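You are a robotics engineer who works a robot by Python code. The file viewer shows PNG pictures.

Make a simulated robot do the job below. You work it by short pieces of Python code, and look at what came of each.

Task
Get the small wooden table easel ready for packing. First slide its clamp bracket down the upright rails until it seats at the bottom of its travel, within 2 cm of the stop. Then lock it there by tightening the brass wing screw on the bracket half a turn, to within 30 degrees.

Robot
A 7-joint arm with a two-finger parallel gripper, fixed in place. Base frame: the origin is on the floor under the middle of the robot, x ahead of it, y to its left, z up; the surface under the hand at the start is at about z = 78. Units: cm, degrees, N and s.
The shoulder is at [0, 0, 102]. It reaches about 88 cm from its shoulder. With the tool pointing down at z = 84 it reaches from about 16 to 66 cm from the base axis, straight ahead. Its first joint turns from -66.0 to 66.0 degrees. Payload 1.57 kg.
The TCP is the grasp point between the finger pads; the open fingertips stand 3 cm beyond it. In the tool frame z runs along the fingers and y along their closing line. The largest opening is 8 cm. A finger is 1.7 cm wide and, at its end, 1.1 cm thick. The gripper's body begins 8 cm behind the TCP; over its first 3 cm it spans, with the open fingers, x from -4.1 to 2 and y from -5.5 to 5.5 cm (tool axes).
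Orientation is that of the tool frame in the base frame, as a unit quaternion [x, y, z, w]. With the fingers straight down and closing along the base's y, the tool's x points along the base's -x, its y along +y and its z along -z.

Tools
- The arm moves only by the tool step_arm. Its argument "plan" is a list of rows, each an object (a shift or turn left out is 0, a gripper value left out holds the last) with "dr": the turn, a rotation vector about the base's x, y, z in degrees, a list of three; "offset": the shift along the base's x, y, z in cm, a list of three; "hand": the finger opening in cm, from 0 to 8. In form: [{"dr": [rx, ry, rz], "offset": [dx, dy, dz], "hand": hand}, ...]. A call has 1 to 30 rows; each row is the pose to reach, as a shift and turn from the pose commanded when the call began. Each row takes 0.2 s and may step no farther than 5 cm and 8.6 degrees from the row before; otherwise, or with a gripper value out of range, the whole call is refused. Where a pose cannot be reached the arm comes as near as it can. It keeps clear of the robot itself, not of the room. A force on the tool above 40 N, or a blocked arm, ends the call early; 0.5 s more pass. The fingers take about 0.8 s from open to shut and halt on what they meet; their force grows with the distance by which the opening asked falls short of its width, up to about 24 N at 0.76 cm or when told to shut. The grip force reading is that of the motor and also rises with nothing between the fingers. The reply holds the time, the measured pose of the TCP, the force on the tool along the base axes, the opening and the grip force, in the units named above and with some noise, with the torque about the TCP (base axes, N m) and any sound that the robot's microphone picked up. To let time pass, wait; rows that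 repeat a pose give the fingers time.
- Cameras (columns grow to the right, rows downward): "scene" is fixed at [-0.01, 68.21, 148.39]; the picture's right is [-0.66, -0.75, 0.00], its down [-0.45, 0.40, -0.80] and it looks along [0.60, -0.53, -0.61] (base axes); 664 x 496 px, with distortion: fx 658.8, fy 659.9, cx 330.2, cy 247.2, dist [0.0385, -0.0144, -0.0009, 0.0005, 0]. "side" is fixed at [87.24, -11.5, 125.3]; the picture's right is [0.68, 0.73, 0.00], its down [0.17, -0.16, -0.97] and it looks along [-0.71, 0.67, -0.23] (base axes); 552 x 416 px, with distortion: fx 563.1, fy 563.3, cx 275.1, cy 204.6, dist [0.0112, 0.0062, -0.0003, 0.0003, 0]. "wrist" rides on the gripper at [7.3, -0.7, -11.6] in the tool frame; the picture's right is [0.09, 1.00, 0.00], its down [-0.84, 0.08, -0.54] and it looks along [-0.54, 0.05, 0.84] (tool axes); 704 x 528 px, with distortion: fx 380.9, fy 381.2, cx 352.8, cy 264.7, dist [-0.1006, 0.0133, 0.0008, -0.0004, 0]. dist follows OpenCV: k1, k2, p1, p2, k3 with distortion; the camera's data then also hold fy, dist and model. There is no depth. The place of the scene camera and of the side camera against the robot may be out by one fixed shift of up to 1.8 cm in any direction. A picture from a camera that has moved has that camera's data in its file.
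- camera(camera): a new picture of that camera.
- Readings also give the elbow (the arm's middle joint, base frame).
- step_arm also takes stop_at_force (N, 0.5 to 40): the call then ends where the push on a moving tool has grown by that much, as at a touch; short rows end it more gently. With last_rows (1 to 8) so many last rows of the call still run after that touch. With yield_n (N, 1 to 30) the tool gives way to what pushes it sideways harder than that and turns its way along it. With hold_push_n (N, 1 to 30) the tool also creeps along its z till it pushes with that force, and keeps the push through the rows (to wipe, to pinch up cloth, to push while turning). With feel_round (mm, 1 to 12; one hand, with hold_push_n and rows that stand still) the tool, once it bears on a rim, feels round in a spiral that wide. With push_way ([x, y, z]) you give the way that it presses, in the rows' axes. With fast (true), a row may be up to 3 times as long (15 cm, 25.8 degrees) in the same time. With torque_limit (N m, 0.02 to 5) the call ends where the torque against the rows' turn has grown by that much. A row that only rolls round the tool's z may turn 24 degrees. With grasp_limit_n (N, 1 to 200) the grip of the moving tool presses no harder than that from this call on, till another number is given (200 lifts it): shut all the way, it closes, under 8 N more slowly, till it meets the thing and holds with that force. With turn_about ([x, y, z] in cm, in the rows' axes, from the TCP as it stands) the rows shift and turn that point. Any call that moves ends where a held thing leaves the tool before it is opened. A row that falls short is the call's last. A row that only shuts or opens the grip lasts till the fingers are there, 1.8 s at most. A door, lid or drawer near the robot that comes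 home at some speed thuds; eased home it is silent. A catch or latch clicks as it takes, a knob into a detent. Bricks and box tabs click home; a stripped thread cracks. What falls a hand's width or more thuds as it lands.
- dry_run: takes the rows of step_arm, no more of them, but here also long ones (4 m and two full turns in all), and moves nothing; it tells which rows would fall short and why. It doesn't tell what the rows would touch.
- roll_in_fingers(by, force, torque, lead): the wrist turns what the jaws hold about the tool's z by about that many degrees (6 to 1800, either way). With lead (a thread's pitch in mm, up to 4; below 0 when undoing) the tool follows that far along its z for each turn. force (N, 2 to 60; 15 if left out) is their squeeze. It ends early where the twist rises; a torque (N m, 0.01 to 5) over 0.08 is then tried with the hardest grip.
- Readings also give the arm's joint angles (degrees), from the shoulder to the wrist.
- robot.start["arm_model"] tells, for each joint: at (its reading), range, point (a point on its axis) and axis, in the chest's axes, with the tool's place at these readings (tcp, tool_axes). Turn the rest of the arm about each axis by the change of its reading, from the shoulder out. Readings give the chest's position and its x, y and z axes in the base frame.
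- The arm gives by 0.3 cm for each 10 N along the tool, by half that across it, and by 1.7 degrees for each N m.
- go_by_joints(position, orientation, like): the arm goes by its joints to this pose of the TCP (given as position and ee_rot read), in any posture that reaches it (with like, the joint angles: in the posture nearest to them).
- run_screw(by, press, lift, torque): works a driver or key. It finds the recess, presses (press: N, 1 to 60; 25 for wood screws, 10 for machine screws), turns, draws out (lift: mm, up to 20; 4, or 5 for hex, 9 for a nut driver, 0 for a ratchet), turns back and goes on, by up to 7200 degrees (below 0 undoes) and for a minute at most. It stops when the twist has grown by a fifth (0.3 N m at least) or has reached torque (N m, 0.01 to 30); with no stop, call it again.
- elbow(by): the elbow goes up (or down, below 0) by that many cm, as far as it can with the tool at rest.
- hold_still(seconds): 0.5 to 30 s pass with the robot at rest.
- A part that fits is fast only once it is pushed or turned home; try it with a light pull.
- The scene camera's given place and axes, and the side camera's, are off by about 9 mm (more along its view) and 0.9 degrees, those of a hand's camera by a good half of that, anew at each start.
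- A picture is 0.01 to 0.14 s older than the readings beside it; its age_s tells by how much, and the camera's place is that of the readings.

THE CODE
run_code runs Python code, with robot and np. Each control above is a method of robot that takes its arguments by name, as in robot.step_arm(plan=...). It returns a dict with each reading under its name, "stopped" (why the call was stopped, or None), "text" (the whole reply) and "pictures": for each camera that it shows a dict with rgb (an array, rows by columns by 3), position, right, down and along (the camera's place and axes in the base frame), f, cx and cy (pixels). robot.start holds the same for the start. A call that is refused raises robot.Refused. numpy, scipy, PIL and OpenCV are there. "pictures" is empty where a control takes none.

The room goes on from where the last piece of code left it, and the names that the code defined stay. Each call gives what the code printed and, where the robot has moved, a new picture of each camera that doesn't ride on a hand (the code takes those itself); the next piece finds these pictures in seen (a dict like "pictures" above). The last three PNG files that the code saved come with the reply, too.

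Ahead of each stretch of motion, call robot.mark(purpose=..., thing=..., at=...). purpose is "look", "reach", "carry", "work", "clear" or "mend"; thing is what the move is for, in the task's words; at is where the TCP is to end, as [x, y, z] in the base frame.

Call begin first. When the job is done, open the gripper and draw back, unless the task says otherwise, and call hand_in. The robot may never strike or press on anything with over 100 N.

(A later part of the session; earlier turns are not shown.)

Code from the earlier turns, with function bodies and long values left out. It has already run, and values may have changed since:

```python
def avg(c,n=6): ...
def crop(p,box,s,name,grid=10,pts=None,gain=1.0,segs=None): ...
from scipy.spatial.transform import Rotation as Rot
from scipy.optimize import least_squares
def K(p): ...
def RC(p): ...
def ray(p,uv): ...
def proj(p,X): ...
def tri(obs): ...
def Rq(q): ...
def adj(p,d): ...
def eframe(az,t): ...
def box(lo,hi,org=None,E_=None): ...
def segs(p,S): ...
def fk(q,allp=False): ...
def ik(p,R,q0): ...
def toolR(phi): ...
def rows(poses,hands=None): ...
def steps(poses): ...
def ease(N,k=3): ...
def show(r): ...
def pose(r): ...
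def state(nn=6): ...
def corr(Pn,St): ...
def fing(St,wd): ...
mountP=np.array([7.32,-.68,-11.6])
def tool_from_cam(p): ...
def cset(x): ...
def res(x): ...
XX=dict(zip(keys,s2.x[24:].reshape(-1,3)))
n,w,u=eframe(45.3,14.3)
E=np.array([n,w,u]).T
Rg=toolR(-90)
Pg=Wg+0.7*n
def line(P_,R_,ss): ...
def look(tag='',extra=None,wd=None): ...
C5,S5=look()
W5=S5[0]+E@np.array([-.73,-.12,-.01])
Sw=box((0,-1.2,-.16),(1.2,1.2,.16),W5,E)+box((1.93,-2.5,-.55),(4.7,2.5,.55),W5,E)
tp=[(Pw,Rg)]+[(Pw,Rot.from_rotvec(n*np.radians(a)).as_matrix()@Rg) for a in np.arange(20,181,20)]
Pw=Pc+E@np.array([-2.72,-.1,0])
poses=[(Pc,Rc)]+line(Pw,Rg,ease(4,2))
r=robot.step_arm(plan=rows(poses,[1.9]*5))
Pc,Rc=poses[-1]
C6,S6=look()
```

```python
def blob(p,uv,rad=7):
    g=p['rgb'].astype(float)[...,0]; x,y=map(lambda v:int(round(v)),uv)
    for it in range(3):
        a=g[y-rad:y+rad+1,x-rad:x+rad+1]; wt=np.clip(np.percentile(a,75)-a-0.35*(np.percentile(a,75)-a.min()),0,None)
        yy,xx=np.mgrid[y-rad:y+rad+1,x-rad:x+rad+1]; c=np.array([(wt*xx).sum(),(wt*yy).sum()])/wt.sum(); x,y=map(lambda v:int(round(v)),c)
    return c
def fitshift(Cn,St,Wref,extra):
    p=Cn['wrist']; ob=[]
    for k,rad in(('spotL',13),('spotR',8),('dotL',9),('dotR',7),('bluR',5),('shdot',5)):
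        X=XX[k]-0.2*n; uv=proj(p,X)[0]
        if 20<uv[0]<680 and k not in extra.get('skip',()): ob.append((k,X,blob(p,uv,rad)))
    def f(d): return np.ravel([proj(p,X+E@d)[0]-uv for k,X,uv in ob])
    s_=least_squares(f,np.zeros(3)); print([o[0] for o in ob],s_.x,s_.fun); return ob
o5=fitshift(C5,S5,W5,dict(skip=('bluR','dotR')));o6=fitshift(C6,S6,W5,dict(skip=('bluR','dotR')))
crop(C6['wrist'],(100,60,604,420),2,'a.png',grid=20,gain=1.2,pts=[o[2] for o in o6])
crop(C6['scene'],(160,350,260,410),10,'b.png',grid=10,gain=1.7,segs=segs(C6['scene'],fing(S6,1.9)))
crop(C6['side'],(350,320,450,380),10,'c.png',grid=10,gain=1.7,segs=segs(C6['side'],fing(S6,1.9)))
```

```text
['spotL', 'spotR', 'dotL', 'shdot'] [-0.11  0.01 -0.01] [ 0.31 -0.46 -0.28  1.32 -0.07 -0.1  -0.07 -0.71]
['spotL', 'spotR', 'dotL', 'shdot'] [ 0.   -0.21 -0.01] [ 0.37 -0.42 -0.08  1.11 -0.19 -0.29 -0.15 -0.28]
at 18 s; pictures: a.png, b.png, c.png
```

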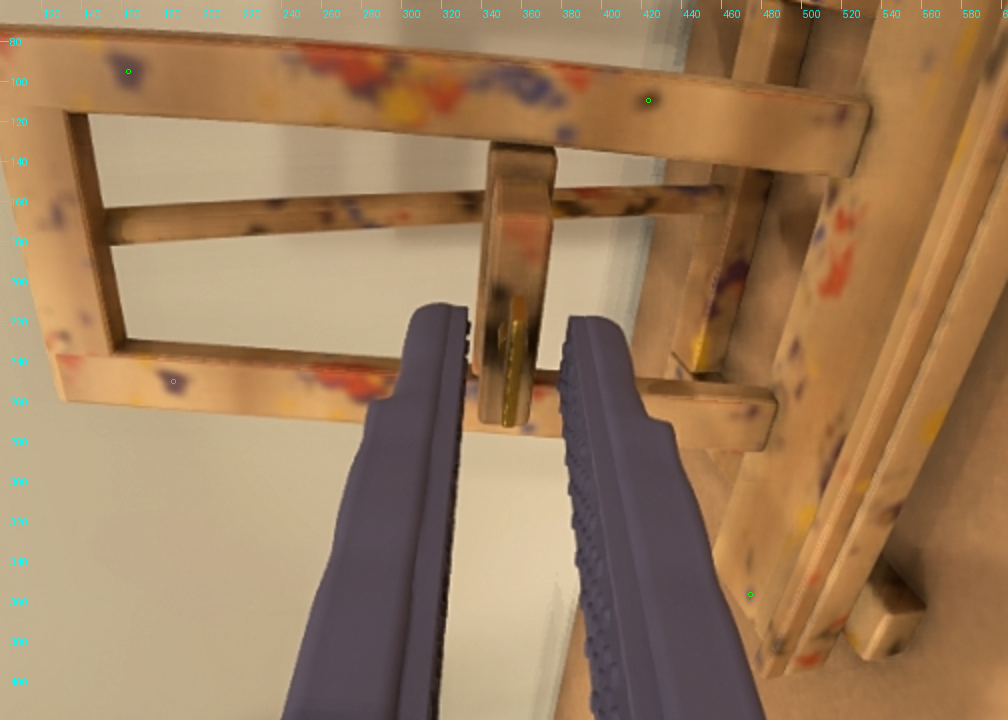

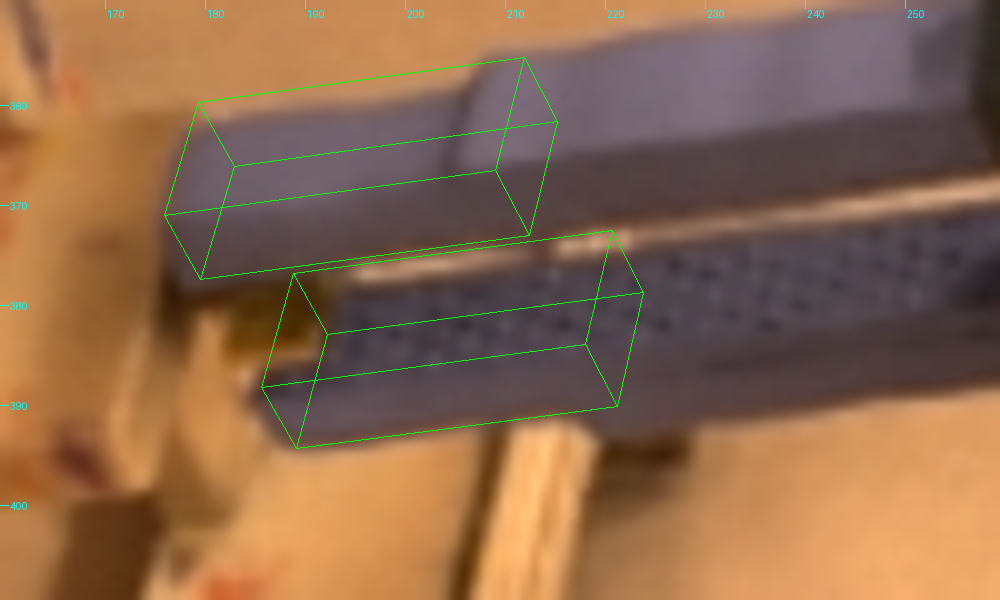

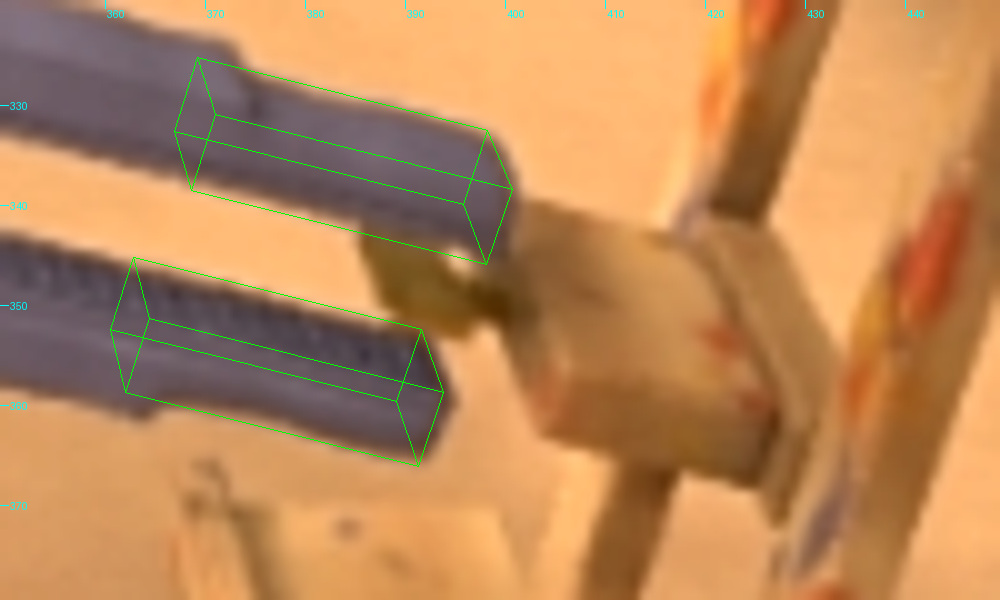

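```python
robot.mark(purpose='reach',thing='brass wing screw',at=[float(v) for v in Pc])
r=robot.step_arm(plan=[{'hand':0}],grasp_limit_n=22); show(r)
print('F',E.T@r['force'],'M',E.T@r['moment'])
C7,S7=look()
crop(C7['wrist'],(300,130,430,310),6,'a.png',grid=10,gain=1.5)
crop(C7['side'],(350,320,450,380),10,'c.png',grid=10,gain=1.7)
```

```text
t: 19.0
position: [45.49, 45.27, 89.95]
ee_rot: [0.73, -0.299, 0.234, -0.569]
force: [0.3, -0.1, 0.2]
mean force: [-0.06, 0.02, 0.91]
moment: [0.02, -0.03, 0.01]
width: 0.48
gripper_force: 23.7
joint angles: [-44.7, 31.3, 41.2, 82.9, -0.9, -51.2, -89.6]
elbow: [20.08, 19.79, 120.5]
joints allow a turn about the tool's z of: [260.0, -80.0]
chest position: [-0.03, -0.01, 101.93]
chest axes: [[1.0, 0.0, 0.0], [0.0, 1.0, 0.0], [0.0, 0.0, 1.0]]
F [ 0.09 -0.28  0.23] M [-0.01 -0.04  0.01]
tcp in easel frame [-2.02 -0.25 -9.04] rot err [ 0.06 -0.14  0.09]
at 19 s; pictures: scene, side, a.png, c.png
```

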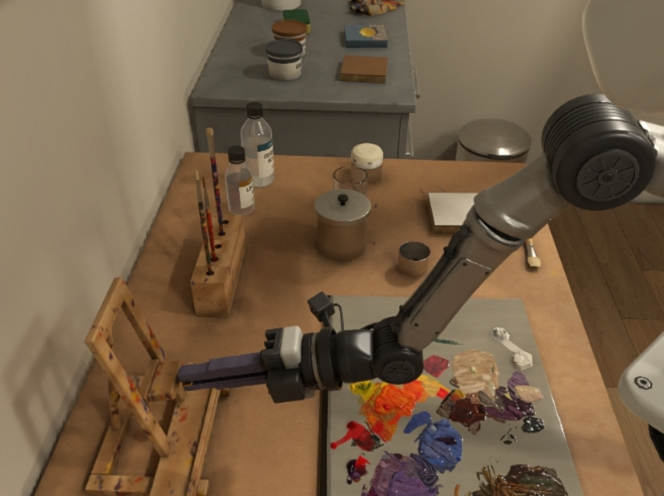

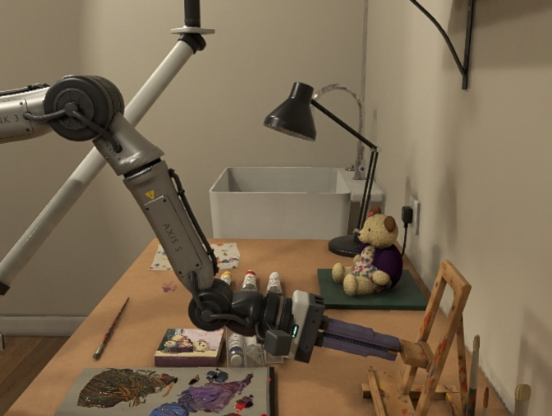

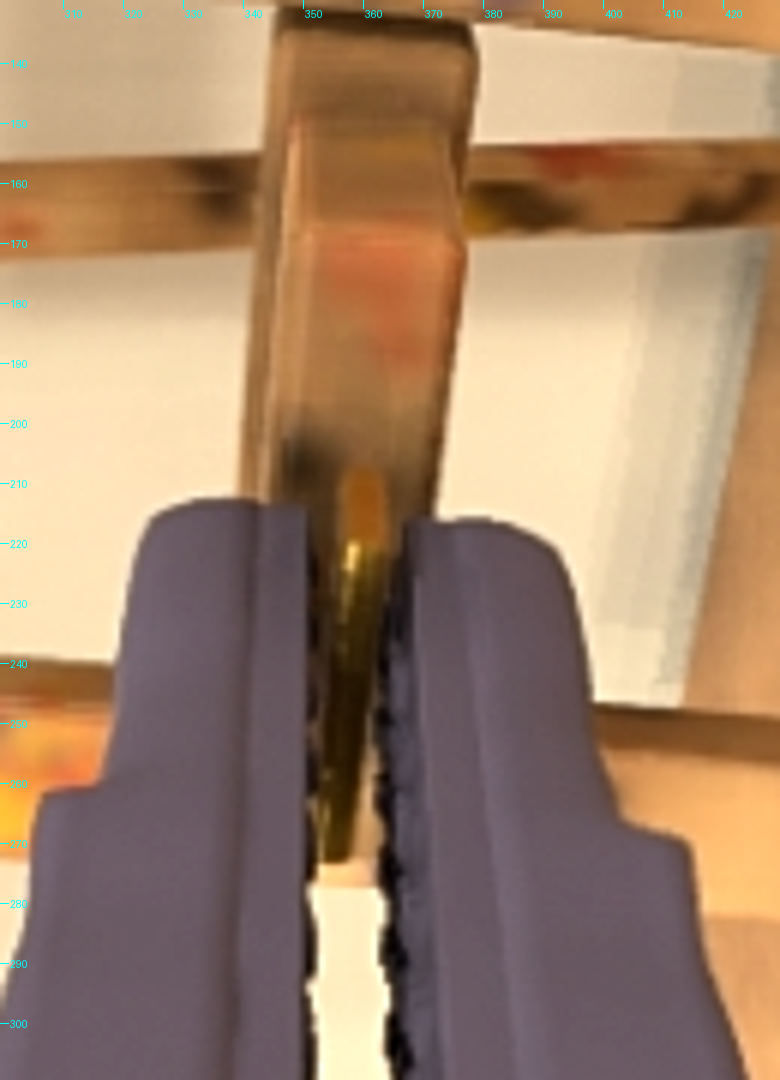

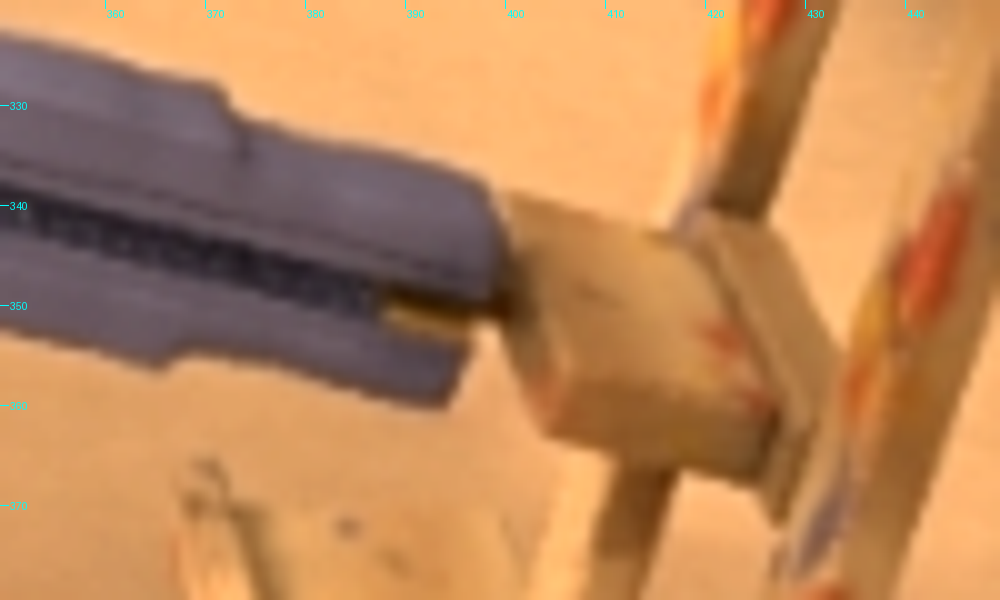

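```python
robot.mark(purpose='work',thing='brass wing screw',at=[float(v) for v in Pc])
ang=182*ease(20,3)
plan=[{'dr':[float(v) for v in n*a]} for a in ang]
r=robot.step_arm(plan=plan,torque_limit=0.35); show(r)
if not r['stopped']: Rc=Rot.from_rotvec(n*np.radians(ang[-1])).as_matrix()@Rc
print('F',E.T@r['force'],'M',E.T@r['moment'])
C8,S8=look()
print('rolled',E.T@np.degrees(Rot.from_matrix(S8[1]@S7[1].T).as_rotvec()))
crop(C8['wrist'],(100,60,604,420),2,'a.png',grid=20,gain=1.2)
crop(C8['scene'],(70,266,350,496),4,'b.png',grid=20,gain=1.5,segs=segs(C8['scene'],[x for x in box((5,3.2,-17),(5.9,4.8,3.3))]))
crop(C8['wrist'],(300,130,430,310),6,'c.png',grid=10,gain=1.5)
```

```text
t: 23.3
position: [45.25, 45.3, 89.96]
ee_rot: [0.313, 0.726, 0.57, 0.224]
force: [-0.3, -0.3, 0.7]
moment: [-0.04, -0.04, -0.02]
width: 0.48
gripper_force: 23.9
joint angles: [-44.8, 30.7, 42.0, 82.6, -0.6, -50.9, 92.2]
elbow: [20.03, 19.64, 120.59]
joints allow a turn about the tool's z of: [80.0, -260.0]
chest position: [-0.03, -0.01, 101.93]
chest axes: [[1.0, 0.0, 0.0], [0.0, 1.0, 0.0], [0.0, 0.0, 1.0]]
F [-0.58  0.    0.57] M [-0.05  0.   -0.03]
tcp in easel frame [-2.2  -0.03 -9.07] rot err [-0.14 -0.06  0.06]
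rolled [-178.19   -0.23   -0.3 ]
at 23 s; pictures: scene, side, a.png, b.png, c.png
```

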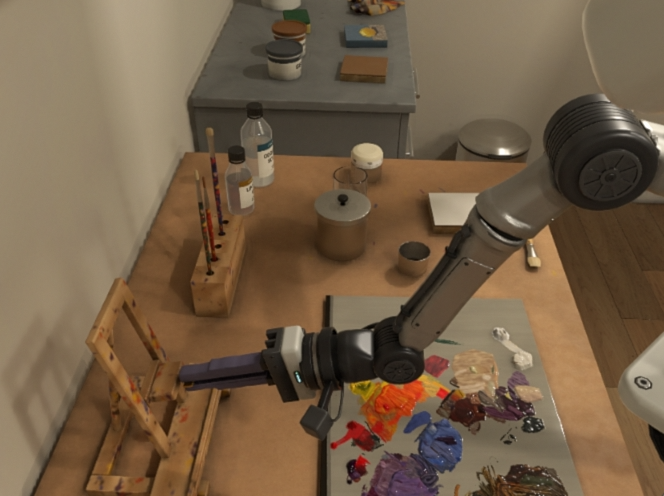

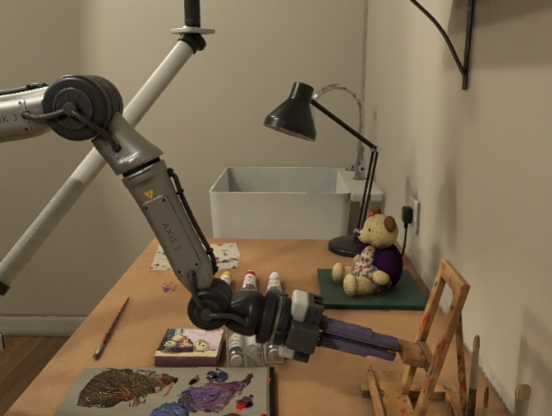

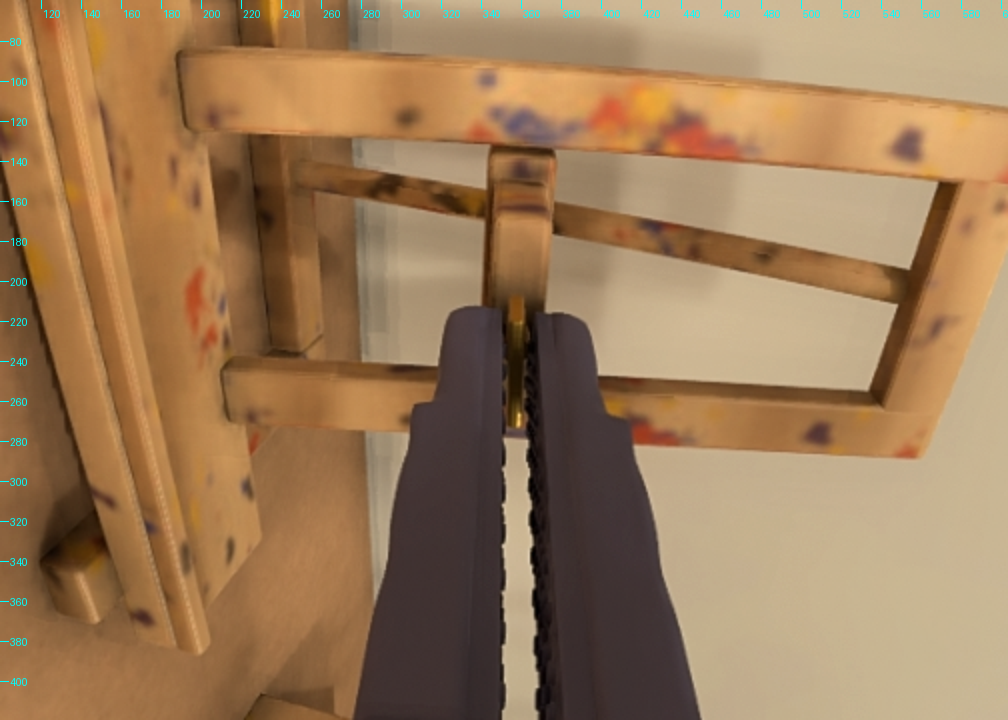

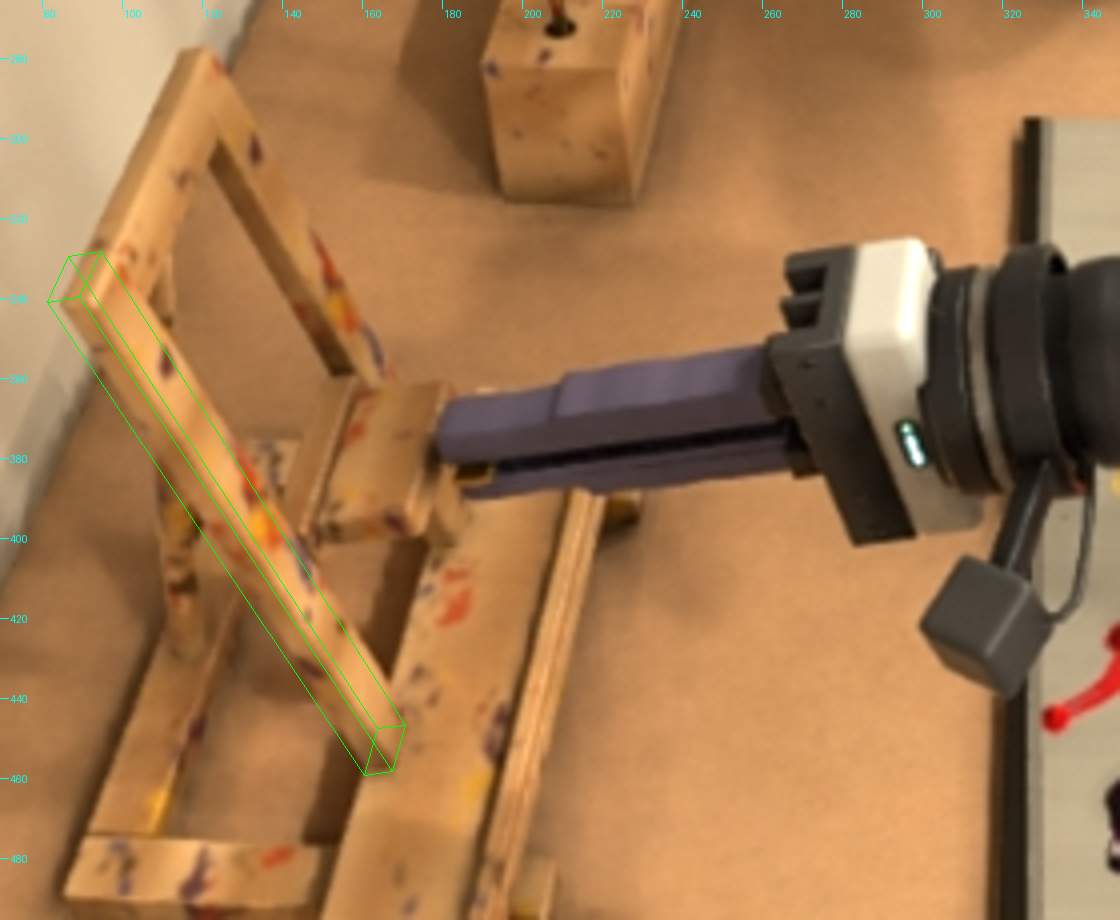

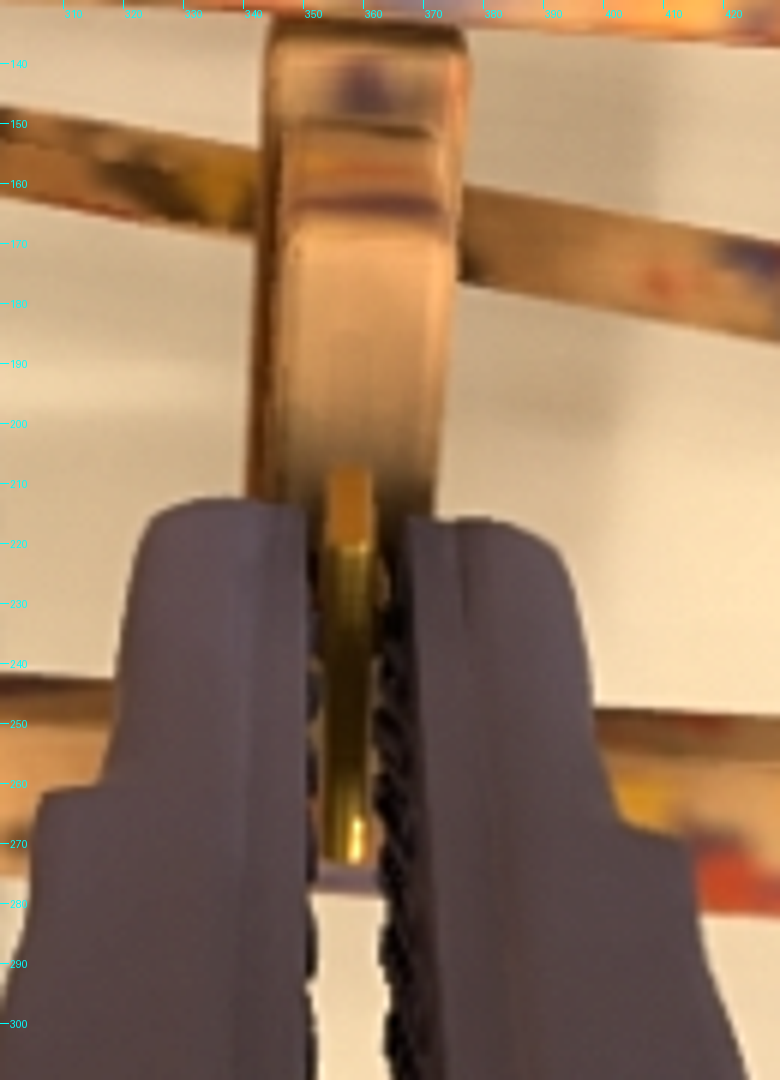

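```python
ss=ease(9,3)
poses=[(Pc,Rc)]+[(Pc-9*s_*n+np.array([0,0,5.])*s_**2,Rc) for s_ in ss]
plan=rows(poses,[2,2.5,3.5,5,6.5,8,8,8,8,8])
d=robot.dry_run(plan=plan)['text']; print(d)
if 'every row is in reach' in d:
    robot.mark(purpose='clear',thing='brass wing screw',at=[float(v) for v in poses[-1][0]])
    r=robot.step_arm(plan=plan); show(r); Pc,Rc=poses[-1]
    C9,S9=look()
    W9=W5-0.05*n
    Sw=box((0,-1.2,-.16),(1.2,1.2,.16),W9,E)+box((1.93,-2.5,-.55),(4.7,2.5,.55),W9,E)
    crop(C9['wrist'],(160,40,500,300),3,'a.png',grid=20,gain=1.2)
    crop(C9['scene'],(70,266,250,496),5,'b.png',grid=20,gain=1.5,segs=segs(C9['scene'],Sw))
    crop(C9['side'],(350,320,450,380),10,'c.png',grid=10,gain=1.7)
```

```text
every row is in reach
t: 25.9
position: [39.29, 39.13, 97.12]
ee_rot: [0.313, 0.726, 0.57, 0.223]
force: [0.0, -0.8, -0.7]
moment: [-0.01, 0.01, 0.02]
width: 7.98
gripper_force: 0.1
joint angles: [-44.7, 10.3, 45.3, 101.6, -0.8, -52.7, 92.3]
elbow: [14.24, 14.06, 128.53]
joints allow a turn about the tool's z of: [80.0, -260.0]
chest position: [-0.03, -0.01, 101.93]
chest axes: [[1.0, 0.0, 0.0], [0.0, 1.0, 0.0], [0.0, 0.0, 1.0]]
tcp in easel frame [-12.19  -0.25  -4.24] rot err [-0.02  0.04  0.04]
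at 26 s; pictures: scene, side, a.png, b.png, c.png
```

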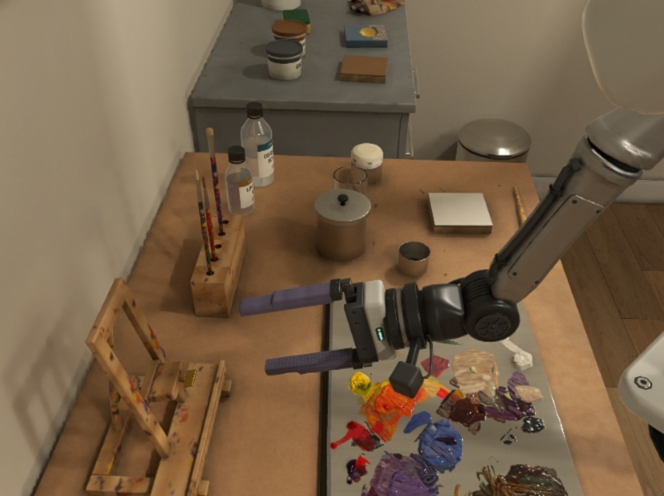

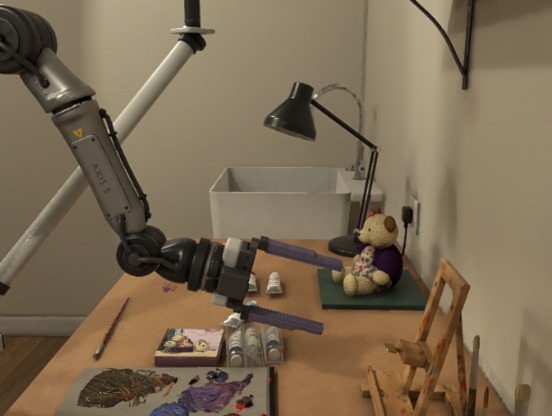

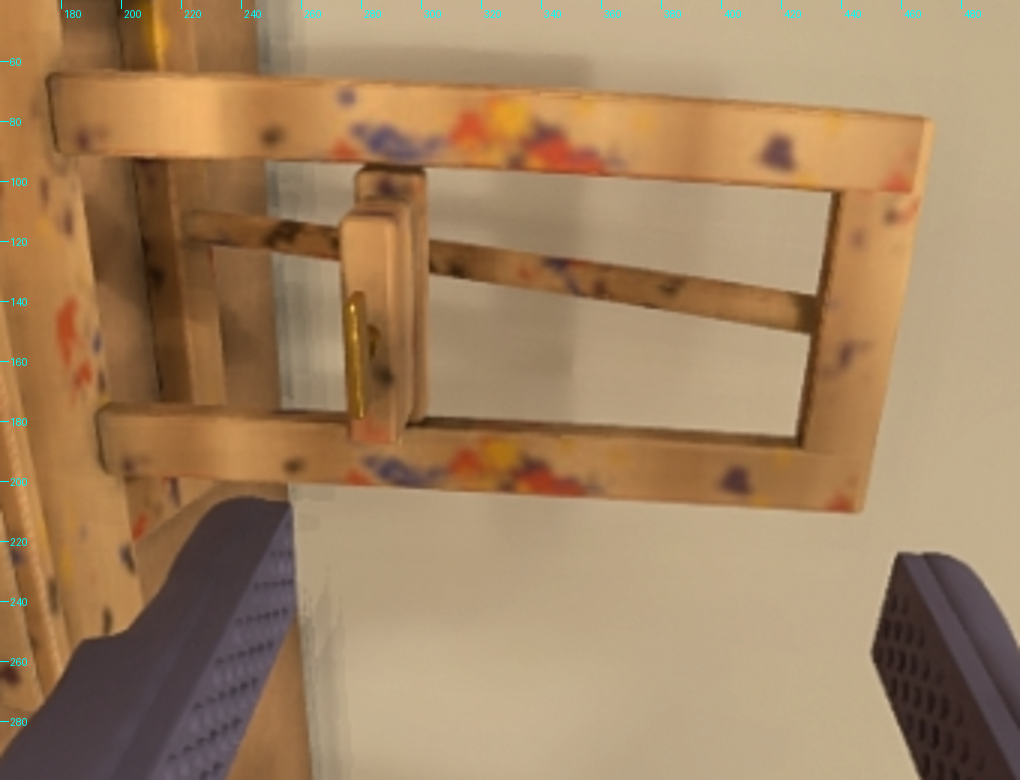

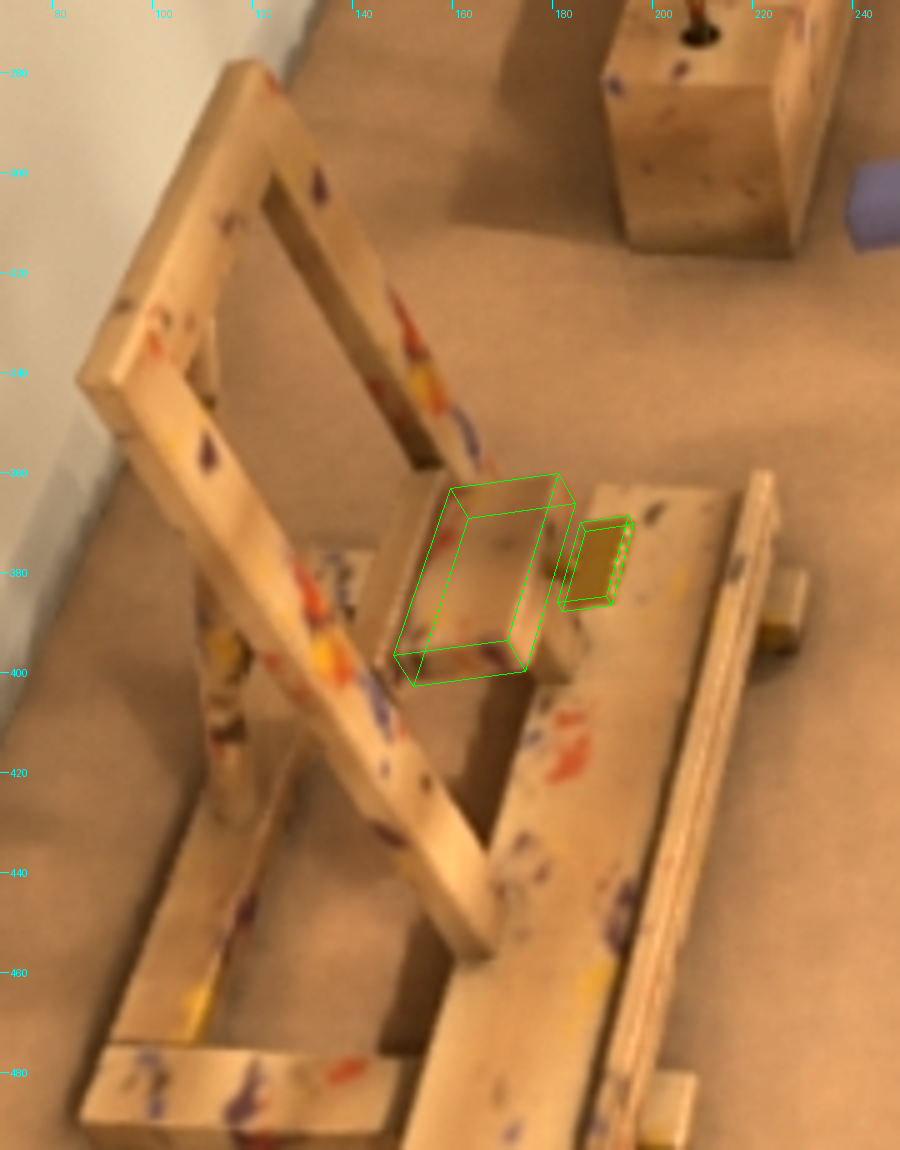

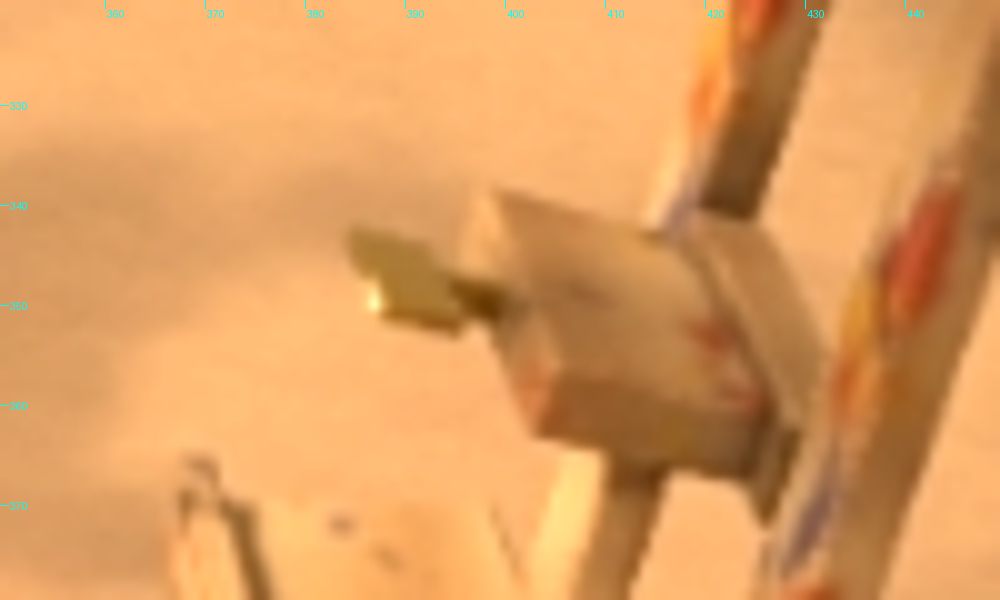

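Request:
hand_in()

```text
Handed in.
```

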